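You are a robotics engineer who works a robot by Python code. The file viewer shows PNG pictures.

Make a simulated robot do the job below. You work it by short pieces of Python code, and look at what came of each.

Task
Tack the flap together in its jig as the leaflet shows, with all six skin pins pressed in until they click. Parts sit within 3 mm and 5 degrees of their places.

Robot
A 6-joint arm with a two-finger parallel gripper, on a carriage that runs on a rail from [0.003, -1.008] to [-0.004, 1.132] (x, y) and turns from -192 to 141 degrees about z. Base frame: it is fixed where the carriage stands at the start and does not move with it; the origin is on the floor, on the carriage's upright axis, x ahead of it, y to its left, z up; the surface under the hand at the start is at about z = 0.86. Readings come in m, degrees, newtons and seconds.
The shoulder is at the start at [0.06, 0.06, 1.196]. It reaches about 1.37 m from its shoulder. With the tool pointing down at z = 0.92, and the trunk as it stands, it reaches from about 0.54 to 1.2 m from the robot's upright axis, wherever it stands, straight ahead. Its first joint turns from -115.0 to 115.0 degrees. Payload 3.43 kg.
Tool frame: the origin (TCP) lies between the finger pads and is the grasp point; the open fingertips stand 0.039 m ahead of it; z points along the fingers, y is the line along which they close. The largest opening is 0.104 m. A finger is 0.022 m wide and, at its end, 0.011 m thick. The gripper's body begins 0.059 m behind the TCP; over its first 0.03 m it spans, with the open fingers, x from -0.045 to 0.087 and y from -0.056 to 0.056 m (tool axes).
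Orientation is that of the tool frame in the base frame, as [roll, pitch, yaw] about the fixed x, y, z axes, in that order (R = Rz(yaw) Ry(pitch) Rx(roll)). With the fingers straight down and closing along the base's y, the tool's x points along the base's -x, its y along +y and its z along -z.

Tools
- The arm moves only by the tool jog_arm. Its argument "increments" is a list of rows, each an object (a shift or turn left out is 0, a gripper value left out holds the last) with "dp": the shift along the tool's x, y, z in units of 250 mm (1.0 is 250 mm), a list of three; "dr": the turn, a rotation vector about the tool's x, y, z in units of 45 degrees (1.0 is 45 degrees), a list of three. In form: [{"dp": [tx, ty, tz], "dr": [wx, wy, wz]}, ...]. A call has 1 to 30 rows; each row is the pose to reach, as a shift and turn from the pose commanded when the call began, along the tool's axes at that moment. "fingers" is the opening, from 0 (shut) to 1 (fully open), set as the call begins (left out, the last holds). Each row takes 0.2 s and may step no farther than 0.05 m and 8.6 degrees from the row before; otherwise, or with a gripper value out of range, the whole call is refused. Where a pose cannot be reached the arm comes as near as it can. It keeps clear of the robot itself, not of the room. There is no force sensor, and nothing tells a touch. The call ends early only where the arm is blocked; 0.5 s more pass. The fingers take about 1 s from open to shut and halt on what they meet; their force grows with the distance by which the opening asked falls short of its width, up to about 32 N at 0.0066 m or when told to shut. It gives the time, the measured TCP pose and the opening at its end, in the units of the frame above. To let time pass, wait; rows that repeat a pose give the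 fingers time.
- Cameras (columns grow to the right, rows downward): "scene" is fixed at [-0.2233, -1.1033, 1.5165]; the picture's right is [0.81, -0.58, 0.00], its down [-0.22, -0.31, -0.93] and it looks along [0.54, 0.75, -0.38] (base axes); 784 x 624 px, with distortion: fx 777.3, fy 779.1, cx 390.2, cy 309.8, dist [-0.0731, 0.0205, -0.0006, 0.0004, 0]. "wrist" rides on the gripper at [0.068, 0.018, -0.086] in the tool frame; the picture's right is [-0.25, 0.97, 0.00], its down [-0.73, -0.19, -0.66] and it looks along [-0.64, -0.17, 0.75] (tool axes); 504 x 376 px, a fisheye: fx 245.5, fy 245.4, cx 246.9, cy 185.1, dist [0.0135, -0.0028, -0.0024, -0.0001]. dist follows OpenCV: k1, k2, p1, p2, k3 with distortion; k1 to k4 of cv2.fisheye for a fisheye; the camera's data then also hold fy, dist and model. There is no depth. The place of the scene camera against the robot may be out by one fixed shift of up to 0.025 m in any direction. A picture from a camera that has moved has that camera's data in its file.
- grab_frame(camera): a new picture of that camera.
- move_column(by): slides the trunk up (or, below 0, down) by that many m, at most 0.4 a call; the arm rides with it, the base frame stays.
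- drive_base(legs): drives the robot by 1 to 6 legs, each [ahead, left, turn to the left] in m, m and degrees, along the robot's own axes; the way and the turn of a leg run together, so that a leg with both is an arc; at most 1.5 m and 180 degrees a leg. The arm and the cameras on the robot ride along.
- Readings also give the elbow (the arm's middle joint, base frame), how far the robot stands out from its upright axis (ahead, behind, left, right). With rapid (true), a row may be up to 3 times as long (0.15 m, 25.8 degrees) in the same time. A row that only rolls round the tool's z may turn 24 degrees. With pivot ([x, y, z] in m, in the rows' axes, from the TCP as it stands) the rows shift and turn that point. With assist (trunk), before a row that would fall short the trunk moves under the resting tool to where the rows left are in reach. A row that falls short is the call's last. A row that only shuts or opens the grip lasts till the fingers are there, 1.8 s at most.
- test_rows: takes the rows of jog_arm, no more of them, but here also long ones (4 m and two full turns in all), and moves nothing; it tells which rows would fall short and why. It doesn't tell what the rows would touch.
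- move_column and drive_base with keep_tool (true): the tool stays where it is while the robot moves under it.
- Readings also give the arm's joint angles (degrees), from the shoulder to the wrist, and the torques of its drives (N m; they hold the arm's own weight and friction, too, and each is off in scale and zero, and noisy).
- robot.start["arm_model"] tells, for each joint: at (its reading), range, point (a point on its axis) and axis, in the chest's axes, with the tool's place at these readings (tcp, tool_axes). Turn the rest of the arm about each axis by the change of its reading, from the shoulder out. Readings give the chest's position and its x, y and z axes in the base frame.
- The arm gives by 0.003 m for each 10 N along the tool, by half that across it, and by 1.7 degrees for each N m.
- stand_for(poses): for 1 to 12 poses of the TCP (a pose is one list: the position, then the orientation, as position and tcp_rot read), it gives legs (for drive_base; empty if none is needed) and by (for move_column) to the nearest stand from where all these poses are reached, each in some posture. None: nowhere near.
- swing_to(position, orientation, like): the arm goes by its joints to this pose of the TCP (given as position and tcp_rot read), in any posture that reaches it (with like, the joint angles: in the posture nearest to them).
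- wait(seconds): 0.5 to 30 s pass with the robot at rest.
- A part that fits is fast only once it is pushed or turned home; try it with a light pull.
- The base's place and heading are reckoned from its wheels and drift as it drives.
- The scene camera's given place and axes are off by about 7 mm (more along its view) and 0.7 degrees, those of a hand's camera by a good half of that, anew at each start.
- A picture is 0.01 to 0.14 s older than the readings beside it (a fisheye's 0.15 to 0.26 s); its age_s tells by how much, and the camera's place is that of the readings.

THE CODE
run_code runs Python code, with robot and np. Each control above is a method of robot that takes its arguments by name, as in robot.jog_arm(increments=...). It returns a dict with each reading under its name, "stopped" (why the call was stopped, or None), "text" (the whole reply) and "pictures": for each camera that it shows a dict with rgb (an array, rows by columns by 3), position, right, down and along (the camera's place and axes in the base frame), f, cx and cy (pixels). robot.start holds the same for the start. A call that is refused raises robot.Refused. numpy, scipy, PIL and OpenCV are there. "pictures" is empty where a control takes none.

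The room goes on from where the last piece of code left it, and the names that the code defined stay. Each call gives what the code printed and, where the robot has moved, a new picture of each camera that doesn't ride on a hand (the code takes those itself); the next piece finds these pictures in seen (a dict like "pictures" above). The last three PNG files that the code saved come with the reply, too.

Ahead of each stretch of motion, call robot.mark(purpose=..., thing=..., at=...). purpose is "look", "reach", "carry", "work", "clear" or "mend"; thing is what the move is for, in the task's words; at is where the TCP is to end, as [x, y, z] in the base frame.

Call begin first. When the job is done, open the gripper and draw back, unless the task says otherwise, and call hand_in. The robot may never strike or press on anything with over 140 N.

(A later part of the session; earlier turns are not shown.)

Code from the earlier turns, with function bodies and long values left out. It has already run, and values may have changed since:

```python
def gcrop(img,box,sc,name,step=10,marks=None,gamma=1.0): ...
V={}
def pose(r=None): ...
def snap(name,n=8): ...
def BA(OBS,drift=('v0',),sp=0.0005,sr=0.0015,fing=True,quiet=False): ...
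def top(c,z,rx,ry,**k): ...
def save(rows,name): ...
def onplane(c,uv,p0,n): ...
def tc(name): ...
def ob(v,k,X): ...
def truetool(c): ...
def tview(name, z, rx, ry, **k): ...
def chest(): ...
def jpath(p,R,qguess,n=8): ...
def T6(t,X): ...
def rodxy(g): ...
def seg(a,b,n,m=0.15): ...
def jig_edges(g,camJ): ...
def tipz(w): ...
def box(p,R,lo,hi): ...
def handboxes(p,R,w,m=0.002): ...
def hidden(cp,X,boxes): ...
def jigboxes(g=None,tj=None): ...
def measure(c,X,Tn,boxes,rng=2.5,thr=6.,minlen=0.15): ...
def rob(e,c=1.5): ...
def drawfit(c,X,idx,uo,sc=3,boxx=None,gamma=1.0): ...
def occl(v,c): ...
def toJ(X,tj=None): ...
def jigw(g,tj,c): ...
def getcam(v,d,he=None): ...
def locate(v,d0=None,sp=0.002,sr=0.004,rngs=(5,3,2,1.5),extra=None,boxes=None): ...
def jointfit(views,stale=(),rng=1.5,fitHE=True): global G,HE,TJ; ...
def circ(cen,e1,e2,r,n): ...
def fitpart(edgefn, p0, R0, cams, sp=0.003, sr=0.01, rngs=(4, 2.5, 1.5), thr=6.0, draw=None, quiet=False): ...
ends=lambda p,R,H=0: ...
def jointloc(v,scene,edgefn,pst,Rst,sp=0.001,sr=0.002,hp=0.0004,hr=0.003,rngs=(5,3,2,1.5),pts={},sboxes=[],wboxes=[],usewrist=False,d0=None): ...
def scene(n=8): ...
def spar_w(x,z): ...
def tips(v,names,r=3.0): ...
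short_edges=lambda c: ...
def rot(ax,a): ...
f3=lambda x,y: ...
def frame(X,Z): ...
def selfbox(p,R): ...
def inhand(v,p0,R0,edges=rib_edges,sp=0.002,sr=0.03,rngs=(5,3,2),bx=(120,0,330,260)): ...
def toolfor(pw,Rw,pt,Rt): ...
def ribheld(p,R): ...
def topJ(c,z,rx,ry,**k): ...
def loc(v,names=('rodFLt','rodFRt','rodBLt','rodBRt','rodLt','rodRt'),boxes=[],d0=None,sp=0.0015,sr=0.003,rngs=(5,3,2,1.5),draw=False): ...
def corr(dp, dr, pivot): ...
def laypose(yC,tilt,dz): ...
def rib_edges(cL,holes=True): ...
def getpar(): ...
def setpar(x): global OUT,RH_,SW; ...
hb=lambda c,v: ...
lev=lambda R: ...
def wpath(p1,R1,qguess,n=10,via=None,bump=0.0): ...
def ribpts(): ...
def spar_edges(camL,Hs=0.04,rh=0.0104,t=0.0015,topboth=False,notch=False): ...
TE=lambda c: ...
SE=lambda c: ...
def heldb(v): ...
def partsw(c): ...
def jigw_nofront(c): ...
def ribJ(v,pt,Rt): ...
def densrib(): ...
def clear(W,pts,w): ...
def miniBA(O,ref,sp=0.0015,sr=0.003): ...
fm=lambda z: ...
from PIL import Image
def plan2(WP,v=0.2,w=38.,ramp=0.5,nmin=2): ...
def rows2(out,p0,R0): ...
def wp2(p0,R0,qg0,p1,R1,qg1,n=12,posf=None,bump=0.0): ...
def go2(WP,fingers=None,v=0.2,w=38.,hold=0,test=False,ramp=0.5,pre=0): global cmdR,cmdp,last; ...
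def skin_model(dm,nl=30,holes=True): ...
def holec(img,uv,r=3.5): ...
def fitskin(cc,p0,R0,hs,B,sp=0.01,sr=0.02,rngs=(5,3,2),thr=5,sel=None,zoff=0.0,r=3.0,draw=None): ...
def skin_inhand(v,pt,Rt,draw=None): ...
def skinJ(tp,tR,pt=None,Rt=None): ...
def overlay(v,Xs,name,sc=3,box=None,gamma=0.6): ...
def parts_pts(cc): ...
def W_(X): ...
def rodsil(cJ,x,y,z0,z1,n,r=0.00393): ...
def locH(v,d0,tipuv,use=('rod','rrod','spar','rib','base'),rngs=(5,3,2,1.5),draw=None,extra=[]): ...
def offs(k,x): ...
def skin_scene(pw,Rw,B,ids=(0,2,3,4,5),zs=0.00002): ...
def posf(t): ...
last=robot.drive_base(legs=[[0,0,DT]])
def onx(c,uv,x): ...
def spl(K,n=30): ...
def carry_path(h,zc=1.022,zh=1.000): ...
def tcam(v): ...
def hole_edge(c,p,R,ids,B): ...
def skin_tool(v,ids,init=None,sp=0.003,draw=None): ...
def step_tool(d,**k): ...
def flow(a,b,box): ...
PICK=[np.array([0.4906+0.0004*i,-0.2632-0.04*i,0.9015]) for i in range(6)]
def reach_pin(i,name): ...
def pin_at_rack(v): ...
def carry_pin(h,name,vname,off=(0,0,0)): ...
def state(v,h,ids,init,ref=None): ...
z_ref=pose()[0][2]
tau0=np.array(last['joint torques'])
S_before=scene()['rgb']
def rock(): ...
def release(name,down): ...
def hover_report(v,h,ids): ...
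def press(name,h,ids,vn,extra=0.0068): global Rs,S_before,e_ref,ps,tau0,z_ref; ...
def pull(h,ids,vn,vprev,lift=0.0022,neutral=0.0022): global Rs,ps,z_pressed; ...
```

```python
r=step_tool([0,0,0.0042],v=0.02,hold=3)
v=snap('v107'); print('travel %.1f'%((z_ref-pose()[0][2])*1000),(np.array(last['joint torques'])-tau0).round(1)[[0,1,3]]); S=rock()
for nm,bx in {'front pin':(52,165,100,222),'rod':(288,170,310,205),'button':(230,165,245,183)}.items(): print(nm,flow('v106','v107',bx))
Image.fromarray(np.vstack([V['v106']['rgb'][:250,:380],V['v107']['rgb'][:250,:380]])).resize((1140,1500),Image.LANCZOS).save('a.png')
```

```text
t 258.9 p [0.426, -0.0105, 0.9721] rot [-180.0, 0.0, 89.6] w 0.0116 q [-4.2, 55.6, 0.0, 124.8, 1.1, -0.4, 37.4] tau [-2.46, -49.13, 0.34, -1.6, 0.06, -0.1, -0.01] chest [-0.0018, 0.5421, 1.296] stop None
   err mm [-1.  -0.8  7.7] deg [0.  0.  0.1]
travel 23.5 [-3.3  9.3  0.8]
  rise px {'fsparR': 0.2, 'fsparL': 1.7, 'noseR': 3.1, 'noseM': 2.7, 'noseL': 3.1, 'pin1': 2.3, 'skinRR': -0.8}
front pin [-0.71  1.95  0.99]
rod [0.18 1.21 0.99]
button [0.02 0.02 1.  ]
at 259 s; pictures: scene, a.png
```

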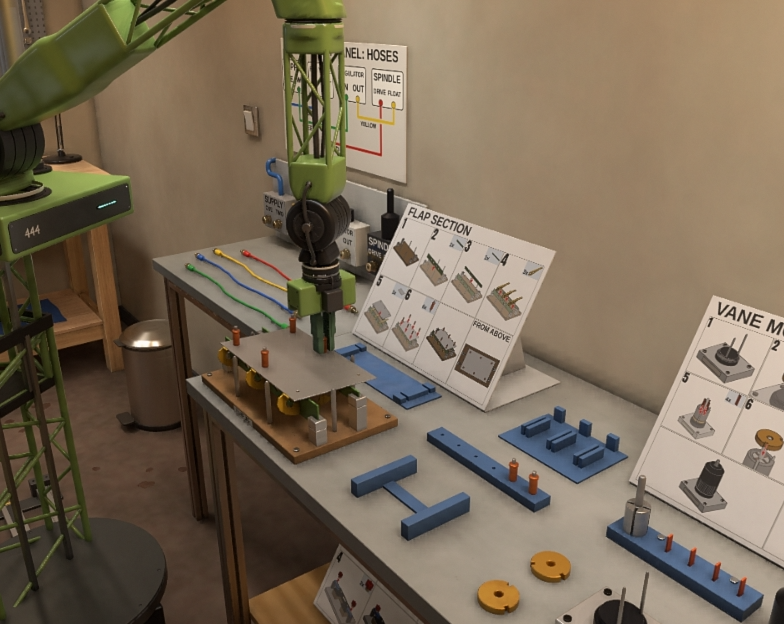

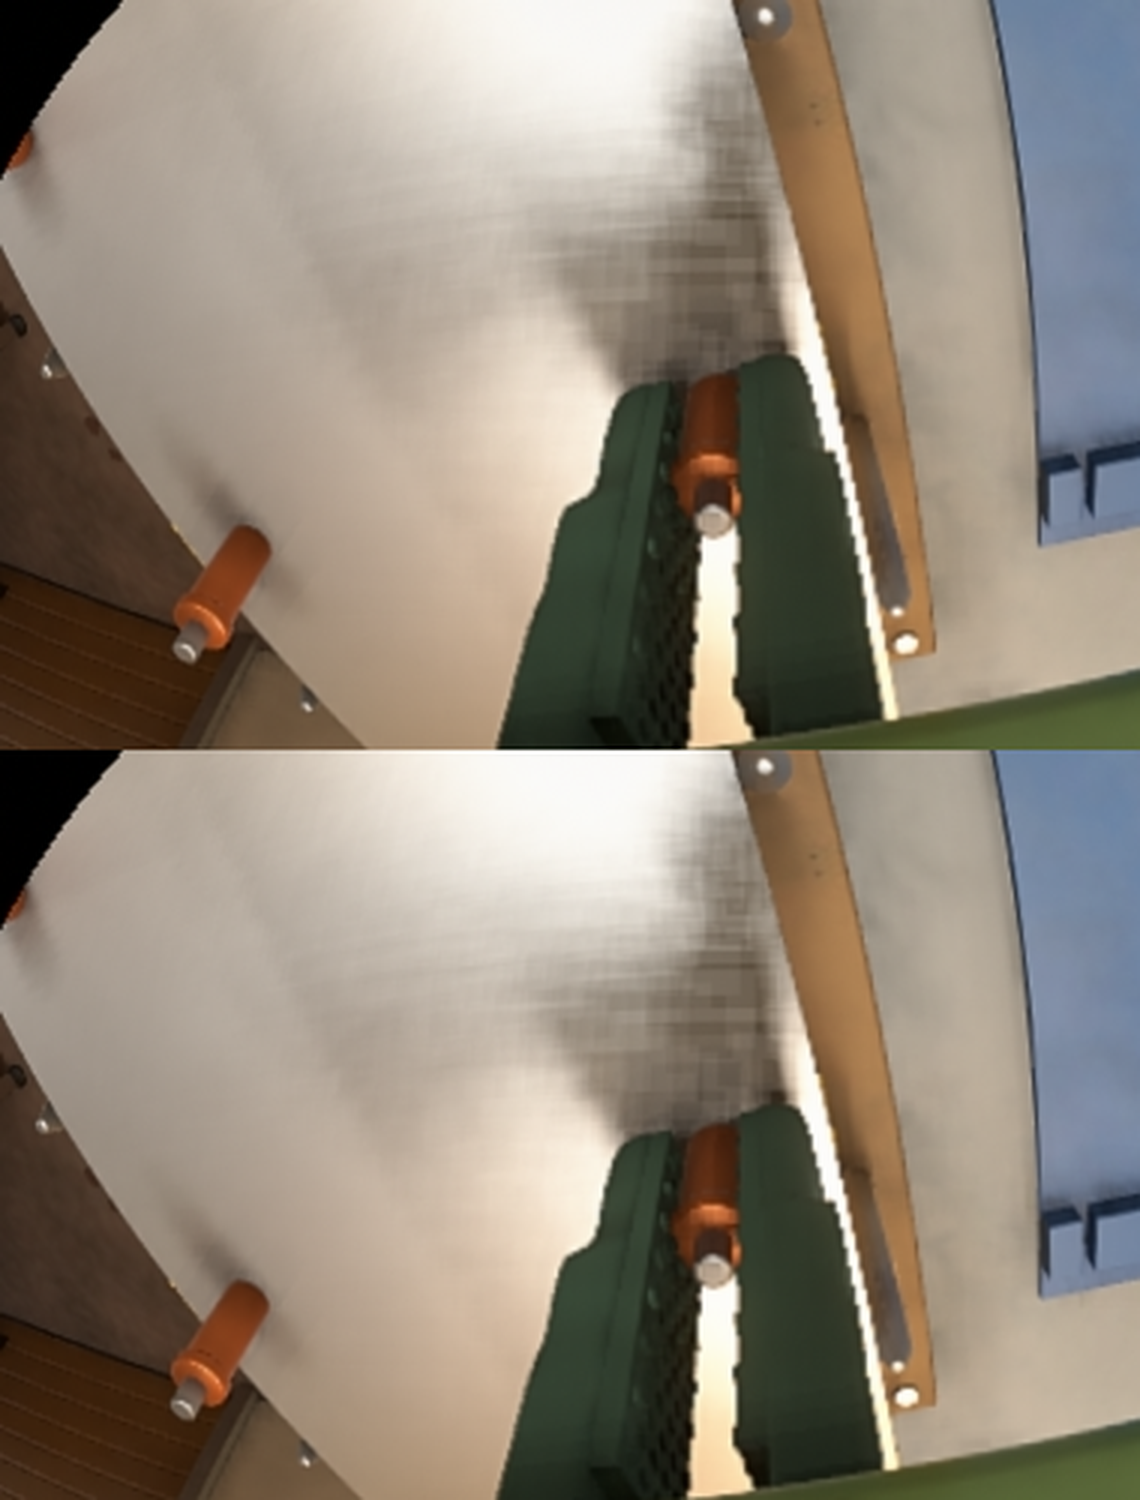

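```python
pull(4,[2],'v108','v107',lift=0.0035,neutral=0.0023)
S=scene()['rgb']; print('rear left pin',flow(S_before,S,(285,318,296,334)))
```

```text
t 260.2 p [0.4249, -0.0113, 0.9752] rot [-180.0, 0.0, 89.6] w 0.0116 q [-4.2, 55.4, 0.0, 125.0, 0.5, -0.3, 38.1] tau [-0.48, -61.01, 0.19, -2.4, -0.01, -0.32, -0.06] chest [-0.0013, 0.5417, 1.2959] stop None
   err mm [-2.1 -1.6  1.9] deg [0.  0.  0.1]
hand rose 3.1
v108 n 46 hole pts 0 res 0.01 d [-0.  -0.2  4.8] [-0.31  0.2  -0.15] sd [3.   0.18 1.3 ] normal [ 0.0022 -0.0108 -0.9999]
  hole in tool [ 0.8 -0.4 28.8] travel 20.4 dtau [-1.3 -2.5  0.1] button [-0.15 -1.36  0.98]
  rise px {'fsparR': 0.2, 'fsparL': 0.3, 'noseR': 0.1, 'noseM': -0.0, 'noseL': 0.2, 'pin1': 0.0, 'skinRR': 0.8}
rear left pin [ 0.44 -0.26  0.98]
at 260 s; pictures: scene, a.png
```

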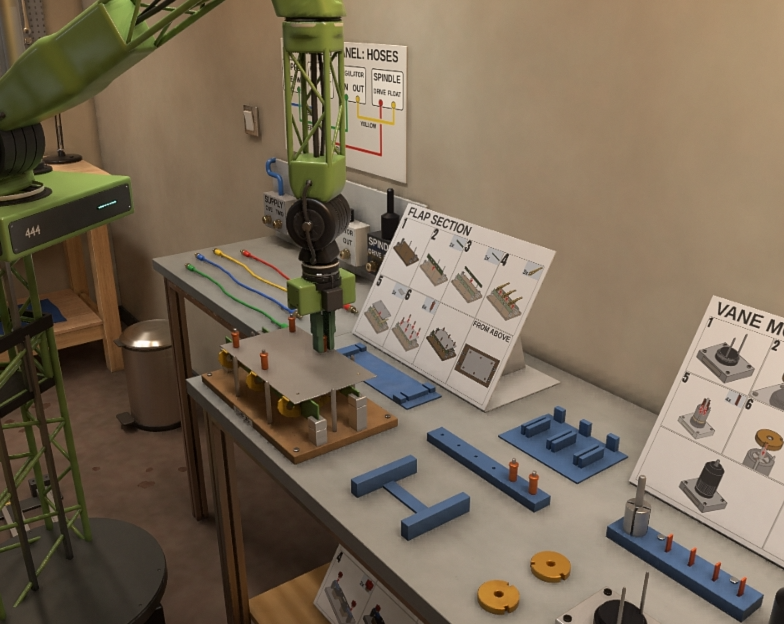

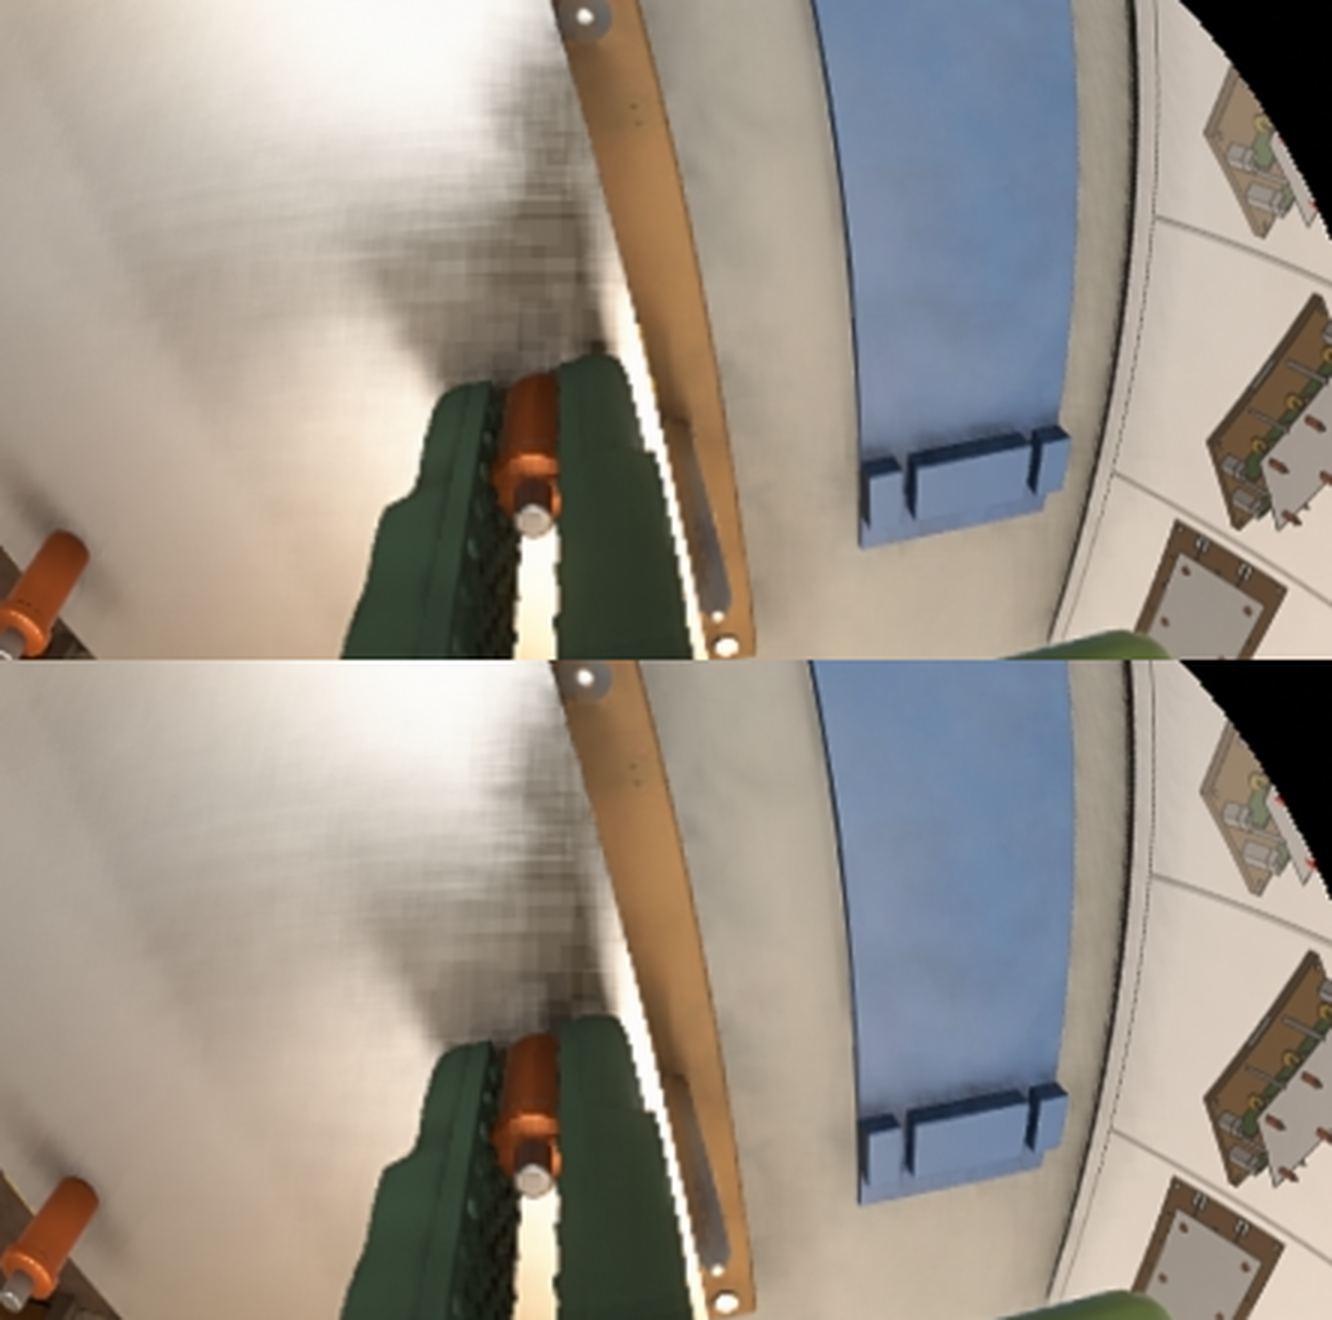

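```python
release("fourth skin pin",0.0018); PLACED=[0,3,1,4]
S=rock()
PICK[4][2]-=0.001; PICK[5][2]-=0.001
r=reach_pin(4,"fifth skin pin")
v=snap('v109'); xp=pin_at_rack('v109')
gcrop(scene()['rgb'],(200,295,400,450),7,'b.png',step=10)
```

```text
t 260.8 p [0.4254, -0.0105, 0.9749] rot [-180.0, 0.1, 89.6] w 0.0116 q [-4.2, 55.4, 0.0, 125.0, 0.9, -0.5, 37.7] tau [-1.96, -59.22, 0.58, -1.09, 0.03, 0.15, 0.04] chest [-0.0014, 0.5416, 1.296] stop None
   err mm [-1.6 -0.8  3.4] deg [-0.1  0.   0.1]
t 262.8 p [0.4266, -0.0089, 1.0169] rot [179.9, 0.1, 89.6] w 0.0217 q [-4.3, 51.5, 0.0, 125.7, 0.2, 2.7, 38.4] tau [0.1, -56.68, 0.18, -2.89, 0.0, 0.05, -0.03] chest [-0.0012, 0.5417, 1.2959] stop None
   err mm [-0.4  0.8  2.4] deg [-0.1 -0.1  0.1]
  rise px {'fsparR': 0.2, 'fsparL': 0.3, 'noseR': 0.1, 'noseM': 0.0, 'noseL': 0.2, 'pin1': 0.1, 'skinRR': 0.5}
t 266.7 p [0.4908, -0.4243, 0.9022] rot [179.9, 0.0, 89.6] w 0.0296 q [7.3, 75.3, 0.0, 62.3, 0.0, 42.3, 27.1] tau [0.35, -77.87, 0.47, -12.21, 0.05, -0.11, 0.0] chest [-0.0013, 0.5417, 1.2959] stop None
   err mm [-1.4 -1.4  2.9] deg [-0.  -0.1  0.1]
pin shoulder in tool [ 1.8  0.3 26.8] n 39 res 0.27
at 267 s; pictures: scene, a.png, b.png
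```

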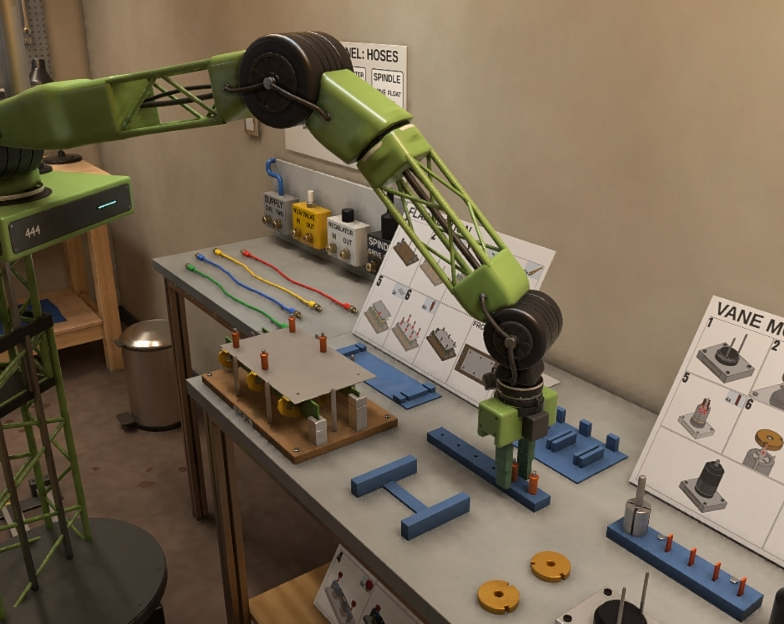

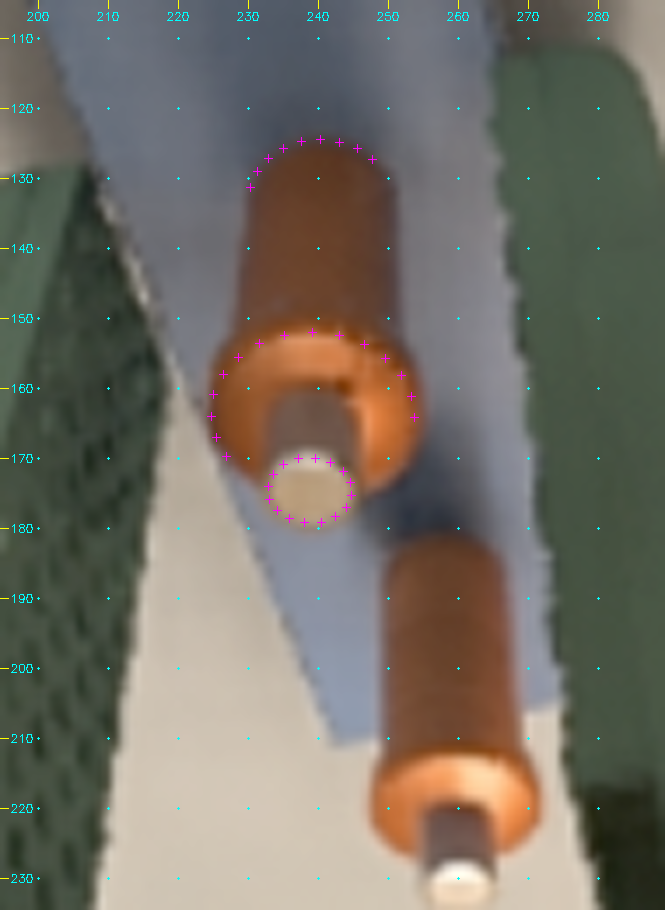

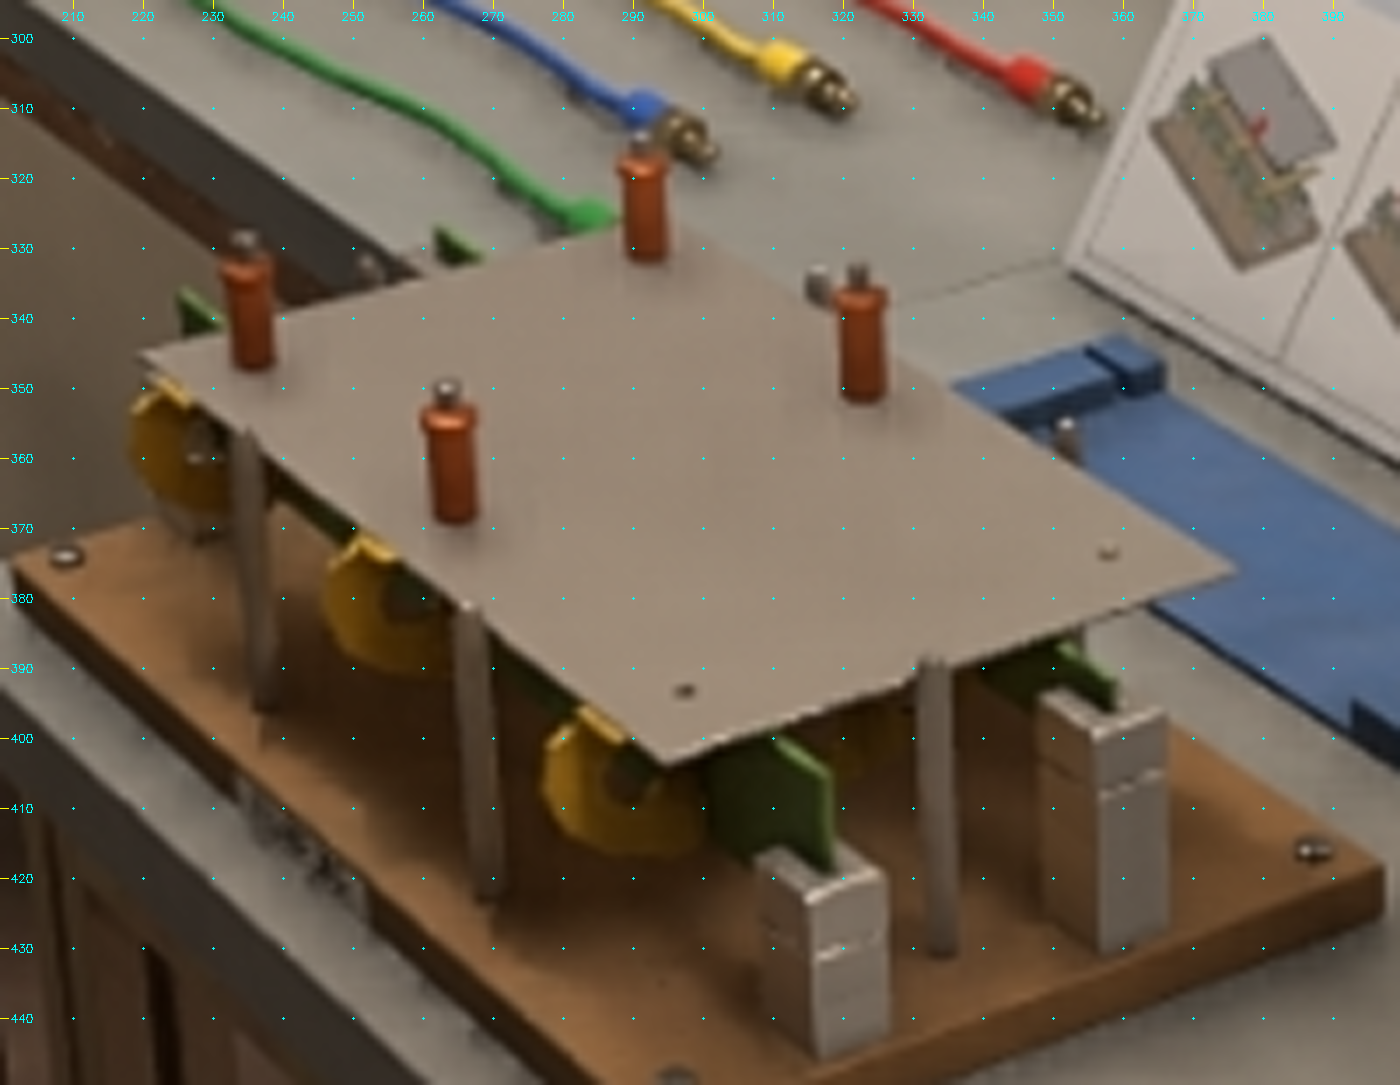

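```python
carry_pin(2,"fifth skin pin",'v110',off=(0.0,0.0,-0.001))
ps,Rs,h0=hover_report('v110',2,[2,5])
```

```text
t 268.1 p [0.491, -0.4243, 0.9021] rot [179.9, 0.0, 89.6] w 0.0118 q [7.3, 75.3, 0.0, 62.3, 0.1, 42.3, 27.0] tau [1.41, -77.22, 0.46, -12.35, -0.08, 0.09, 0.0] chest [-0.0012, 0.5417, 1.2959] stop None
   err mm [-1.2 -1.4  2.8] deg [-0.  -0.1  0.1]
t 271.8 p [0.3081, -0.1218, 0.9964] rot [179.9, 0.1, 89.6] w 0.0118 q [9.6, 53.9, 0.0, 120.9, 0.3, 5.2, 24.5] tau [0.71, -60.15, 0.26, -3.47, 0.08, 0.01, -0.02] chest [-0.0013, 0.5417, 1.2959] stop None
   err mm [-2.3 -0.7  2.9] deg [-0.1 -0.1  0.1]
v110 n 81 hole pts 25 res 0.12 d [ 1.1 -0.8 -1.6] [-0.36  0.42 -0.22] sd [0.12 0.34 0.52] normal [-0.0084 -0.0047 -1.    ]
hole in tool [ 1.5  0.1 51.4] px [240.8 114.9] centroid [240.9 115.1]
pin shift vs first: button [-0.03  0.98  0.97] collar [-0.12  0.49  0.88]
at 272 s; pictures: scene, b.png, a.png
```

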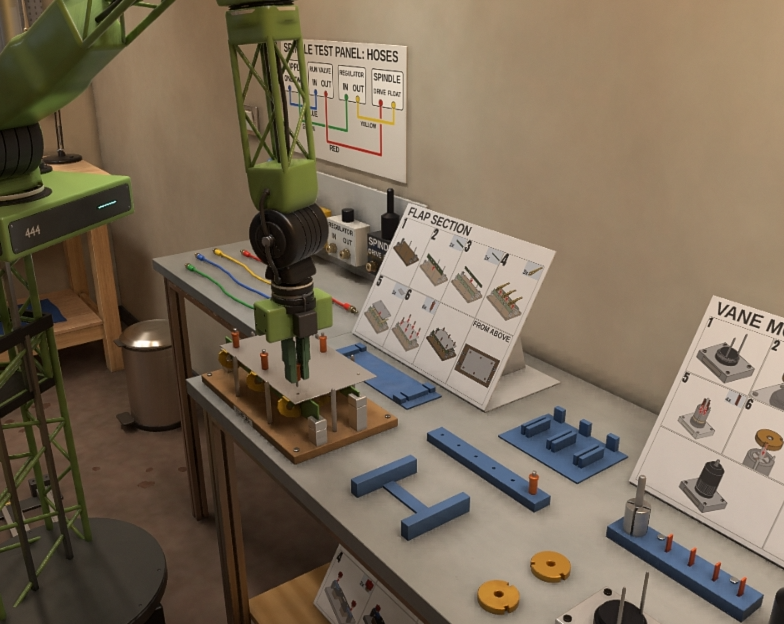

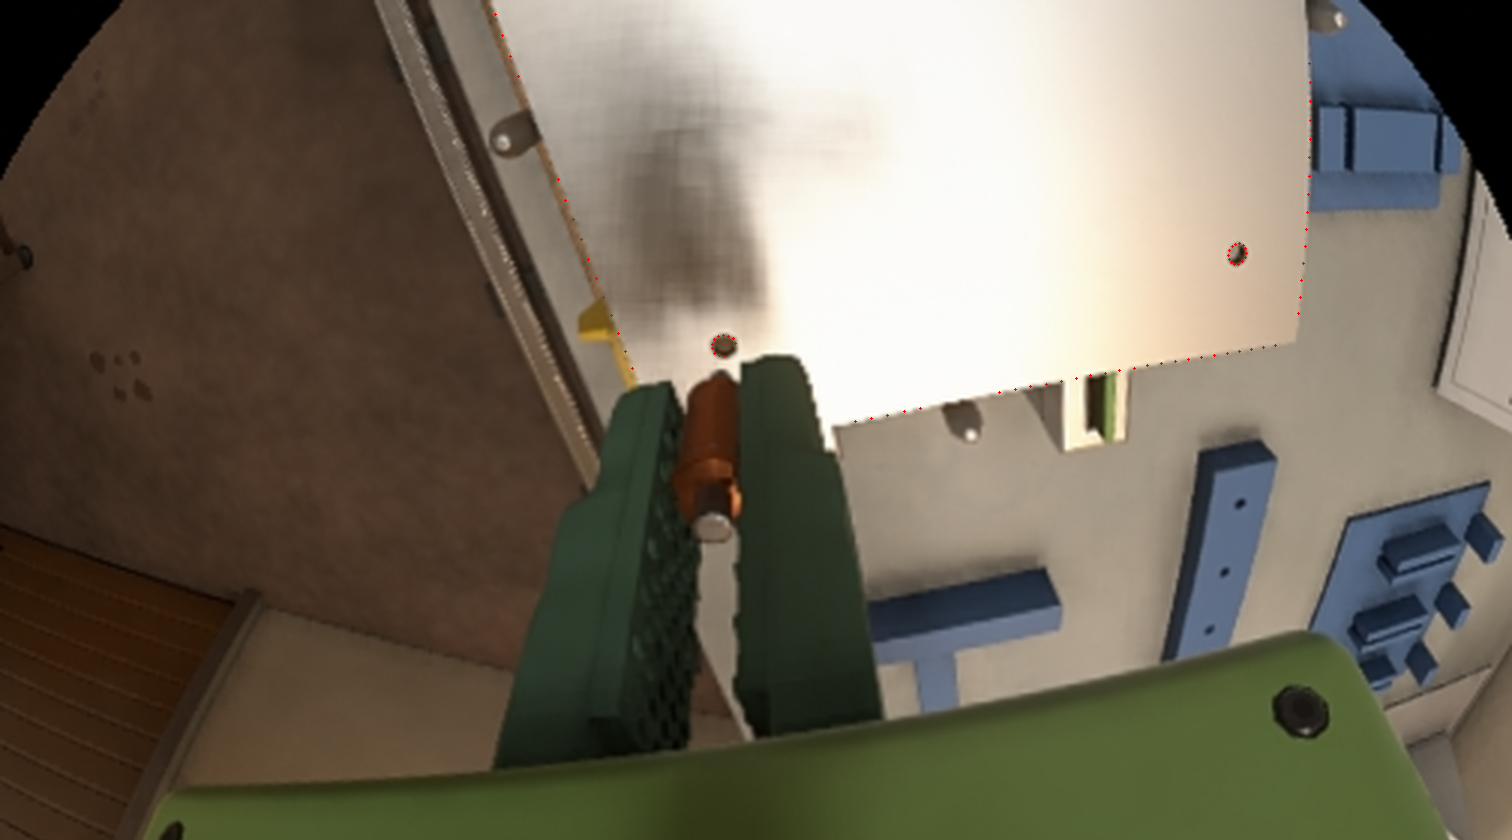

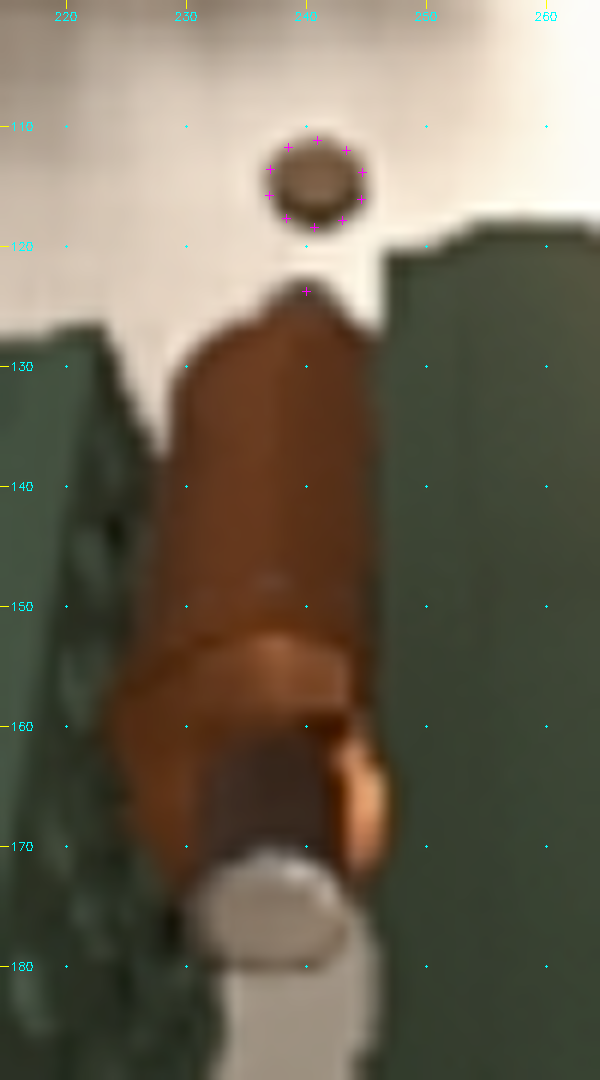

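```python
AX=np.array([0.0006,-0.0006,0.0279])
press("fifth skin pin",2,[5],'v111',extra=0.007)
```

```text
t 274.3 p [0.3107, -0.1209, 0.9721] rot [179.9, 0.3, 89.5] w 0.0118 q [9.5, 56.0, 0.0, 120.4, -0.3, 3.4, 25.2] tau [-1.99, -47.18, 0.15, -0.08, -0.02, 0.39, 0.05] chest [-0.0017, 0.5422, 1.296] stop None
   err mm [-0.4 -0.7  9.1] deg [-0.3 -0.1  0. ]
expected travel 23.5
v111 n 67 hole pts 14 res 0.13 d [ 0.5  0.2 -0.4] [-0.04  0.01  0.17] sd [0.19 0.38 0.46] normal [-0.0086 -0.0055 -0.9999]
  hole in tool [ 1.2 -0.8 27.5] travel 24.3 dtau [-2.7 13.   3.4] button [-0.07  0.96  0.97]
  rise px {'fsparR': 0.1, 'fsparL': 0.0, 'noseR': 0.3, 'noseM': 0.1, 'noseL': 0.0, 'pin1': 0.0, 'skinRR': -0.1}
at 274 s; pictures: scene
```

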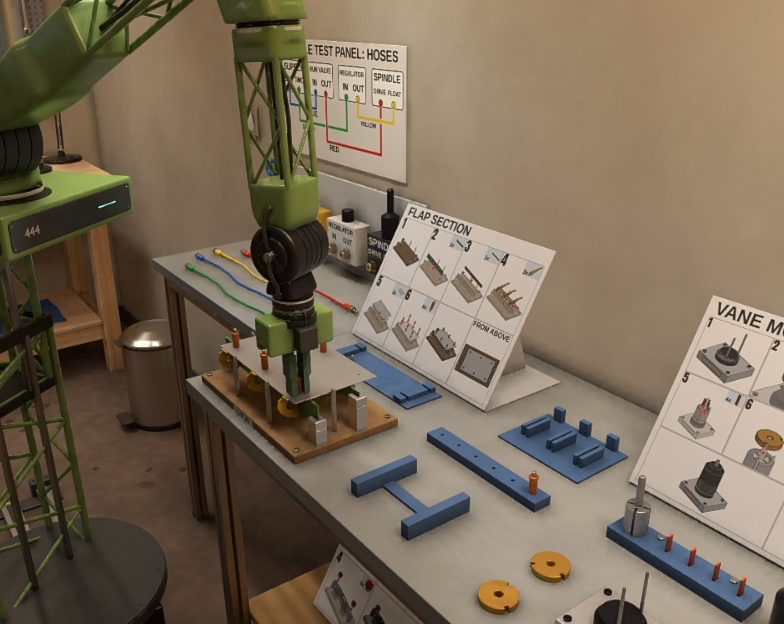

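```python
pull(2,[5],'v112','v111',lift=0.0025,neutral=0.0023)
print('rib nose in picture',flow('v111','v112',(182,105,205,145)),'rod',flow('v111','v112',(140,35,180,65)))
```

```text
t 275.8 p [0.3094, -0.1209, 0.9734] rot [180.0, 0.3, 89.4] w 0.0118 q [9.5, 55.8, 0.0, 120.6, -0.9, 3.4, 25.8] tau [-1.17, -60.74, 0.56, -2.42, 0.1, 0.49, -0.06] chest [-0.0013, 0.5415, 1.2959] stop None
   err mm [-1.7 -0.7  1.1] deg [-0.3  0.  -0.1]
hand rose 1.3
v112 n 67 hole pts 14 res 0.18 d [ 0.1 -0.   0.7] [ 0.34 -0.24 -0.02] sd [0.2  0.38 0.47] normal [-0.0044  0.0005 -1.    ]
  hole in tool [ 1.3 -0.8 27.5] travel 23.0 dtau [-1.9 -0.6  1.1] button [-0.06  0.91  0.97]
  rise px {'fsparR': 0.1, 'fsparL': 0.1, 'noseR': 1.0, 'noseM': 0.4, 'noseL': 0.2, 'pin1': 0.3, 'skinRR': 0.3}
rib nose in picture [ 0.13 -0.01  0.97] rod [ 0.23 -0.22  0.99]
at 276 s; pictures: scene, a.png
```

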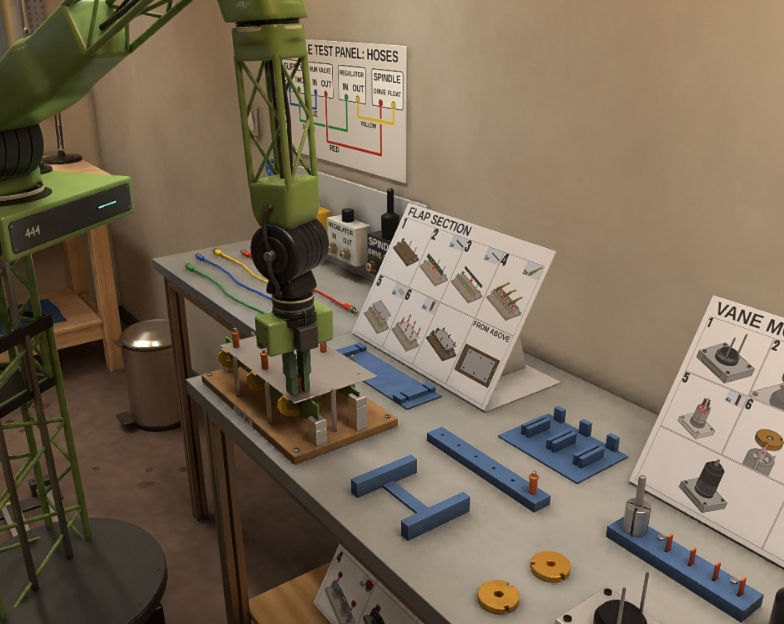

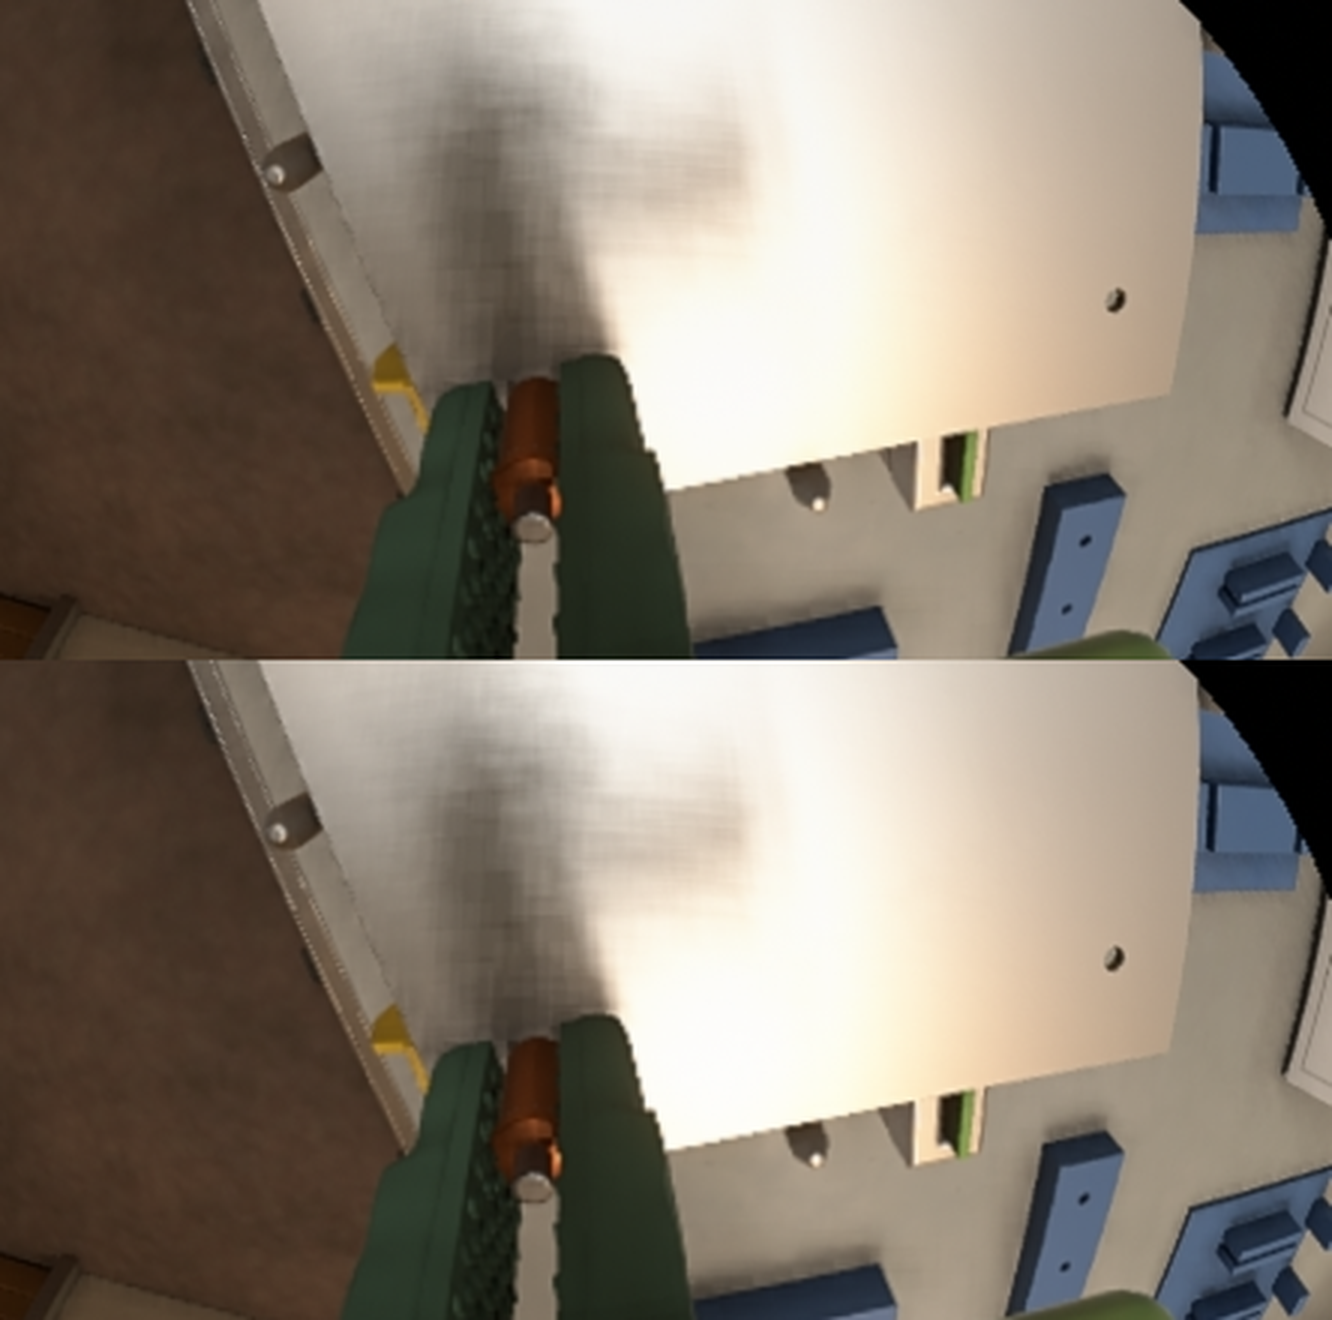

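```python
release("fifth skin pin",0.003); PLACED=[0,3,1,4,2]
S=rock()
PICK[5]+=np.array([0.0005,0.0005,0.0005])
r=reach_pin(5,"sixth skin pin")
v=snap('v113'); xp=pin_at_rack('v113')
gcrop(scene()['rgb'],(200,295,400,450),7,'b.png',step=10)
```

```text
t 276.4 p [0.3102, -0.1208, 0.9729] rot [180.0, 0.2, 89.4] w 0.0118 q [9.5, 56.0, 0.0, 120.5, -0.6, 3.3, 25.6] tau [-1.71, -56.64, 0.61, -1.54, 0.1, 0.32, -0.06] chest [-0.0014, 0.5416, 1.296] stop None
   err mm [-0.9 -0.6  3.6] deg [-0.2  0.  -0.1]
t 278.4 p [0.3089, -0.1188, 1.0146] rot [180.0, 0.3, 89.4] w 0.0219 q [9.5, 52.3, 0.0, 121.3, -0.3, 6.2, 25.3] tau [0.69, -58.51, 0.59, -4.22, 0.12, -0.01, -0.03] chest [-0.0013, 0.5418, 1.2959] stop None
   err mm [-2.2  1.4  2.3] deg [-0.3  0.  -0.1]
  rise px {'fsparR': 0.0, 'fsparL': 0.1, 'noseR': 0.2, 'noseM': 0.1, 'noseL': 0.1, 'pin1': 0.1, 'skinRR': -0.3}
t 282.1 p [0.4919, -0.4629, 0.9035] rot [180.0, 0.3, 89.4] w 0.0297 q [8.1, 78.3, 0.0, 53.5, -0.1, 48.0, 26.3] tau [0.05, -78.79, 0.52, -13.14, 0.0, -0.04, -0.01] chest [-0.0013, 0.5416, 1.2959] stop None
   err mm [-1.2 -0.5  3.7] deg [-0.3  0.  -0.1]
pin shoulder in tool [ 1.7 -0.6 26.3] n 39 res 0.41
at 282 s; pictures: scene, a.png, b.png
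```

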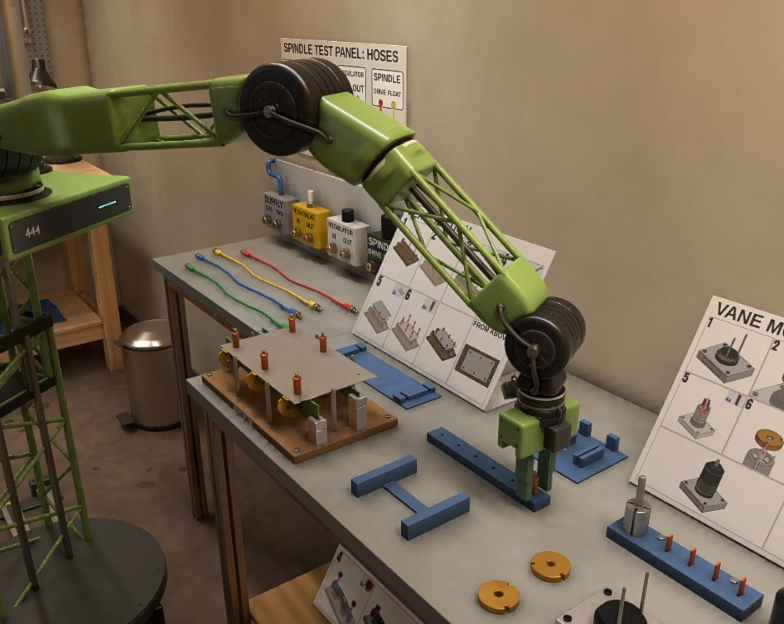

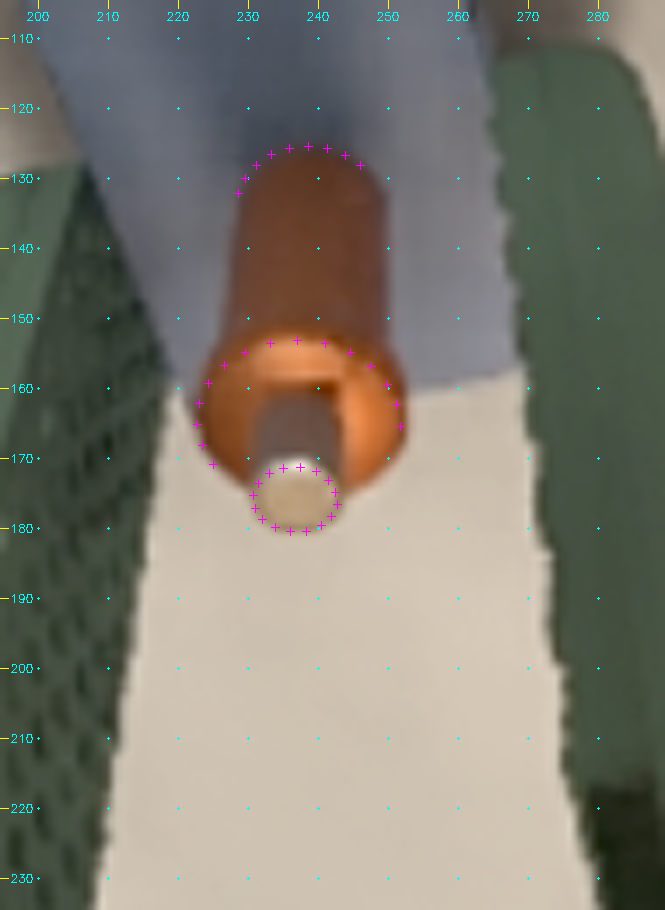

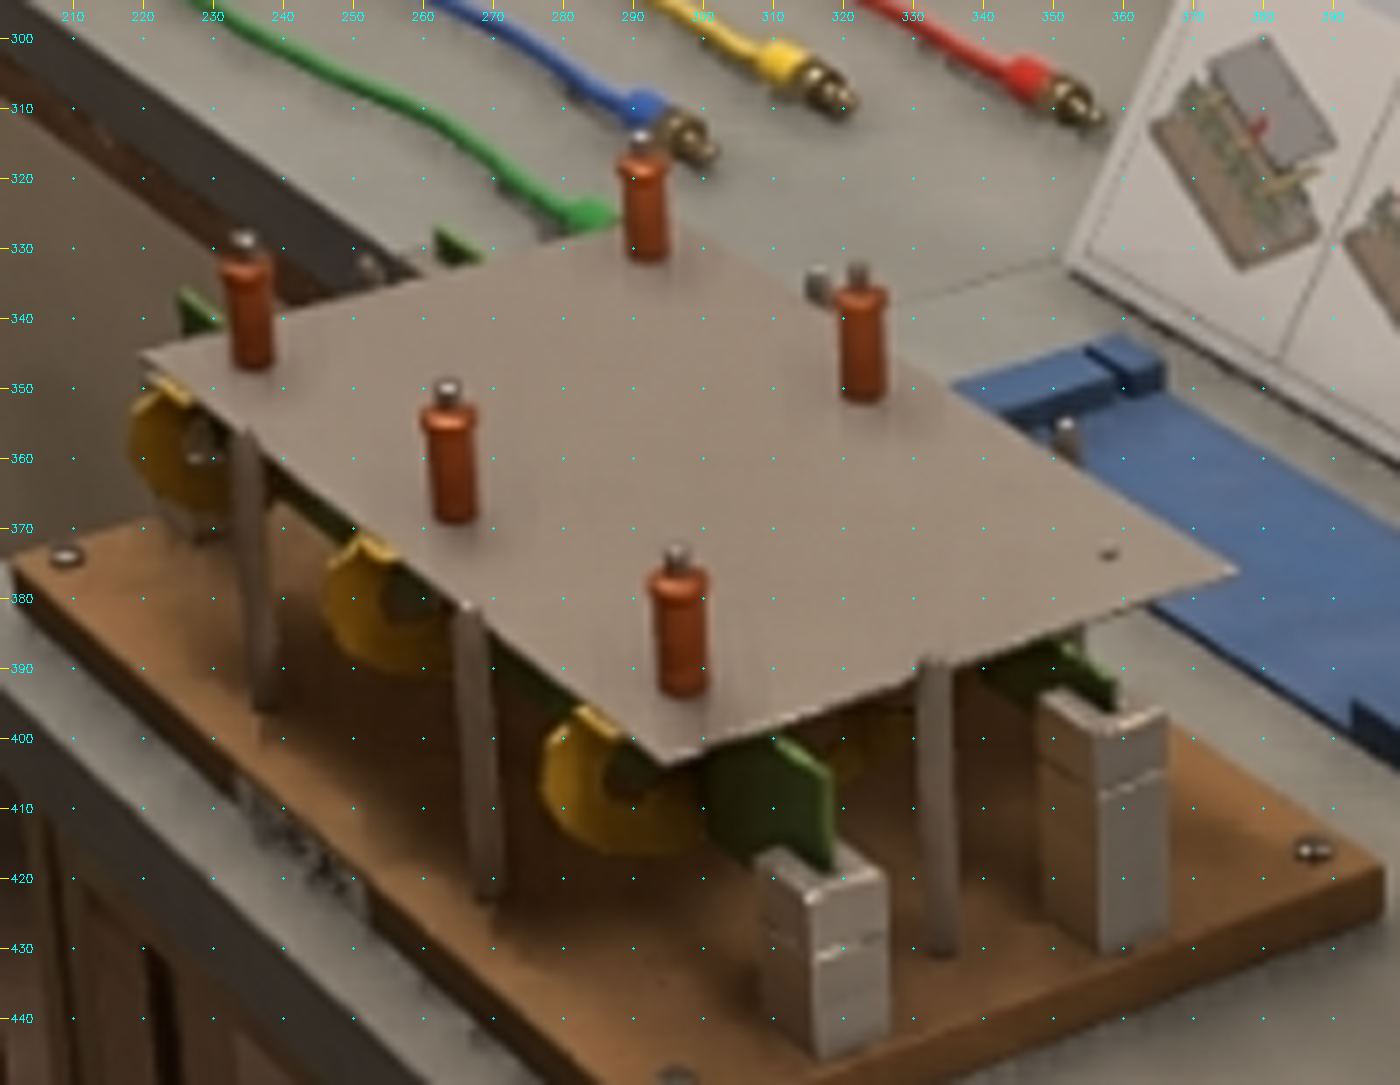

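```python
carry_pin(5,"sixth skin pin",'v114',off=(0.0005,0.0005,-0.002))
ps,Rs,h0=hover_report('v114',5,[5])
```

```text
t 283.5 p [0.4919, -0.4628, 0.9036] rot [180.0, 0.3, 89.4] w 0.0116 q [8.1, 78.3, 0.0, 53.6, -0.1, 48.0, 26.3] tau [0.36, -79.12, 0.2, -13.4, -0.03, -0.08, -0.02] chest [-0.0013, 0.5417, 1.2959] stop None
   err mm [-1.2 -0.4  3.8] deg [-0.3  0.  -0.1]
t 287.2 p [0.4257, -0.1204, 0.9957] rot [180.0, 0.3, 89.4] w 0.0116 q [1.1, 55.0, 0.0, 113.7, -0.3, 11.1, 33.6] tau [0.27, -61.42, 0.3, -5.21, -0.08, 0.01, 0.01] chest [-0.0013, 0.5417, 1.2959] stop None
   err mm [-1.2 -0.3  2.2] deg [-0.3  0.  -0.1]
v114 n 60 hole pts 11 res 0.12 d [ 0.1 -0.6 -0.3] [-0.68 -0.18 -0.12] sd [0.32 0.24 0.48] normal [-0.0009 -0.013  -0.9999]
hole in tool [ 1.4 -0.1 50.3] px [240.6 115.8] centroid [240.5 116.1]
pin shift vs first: button [0.36 1.18 0.9 ] collar [0.28 1.44 0.93]
at 287 s; pictures: scene, b.png, a.png
```

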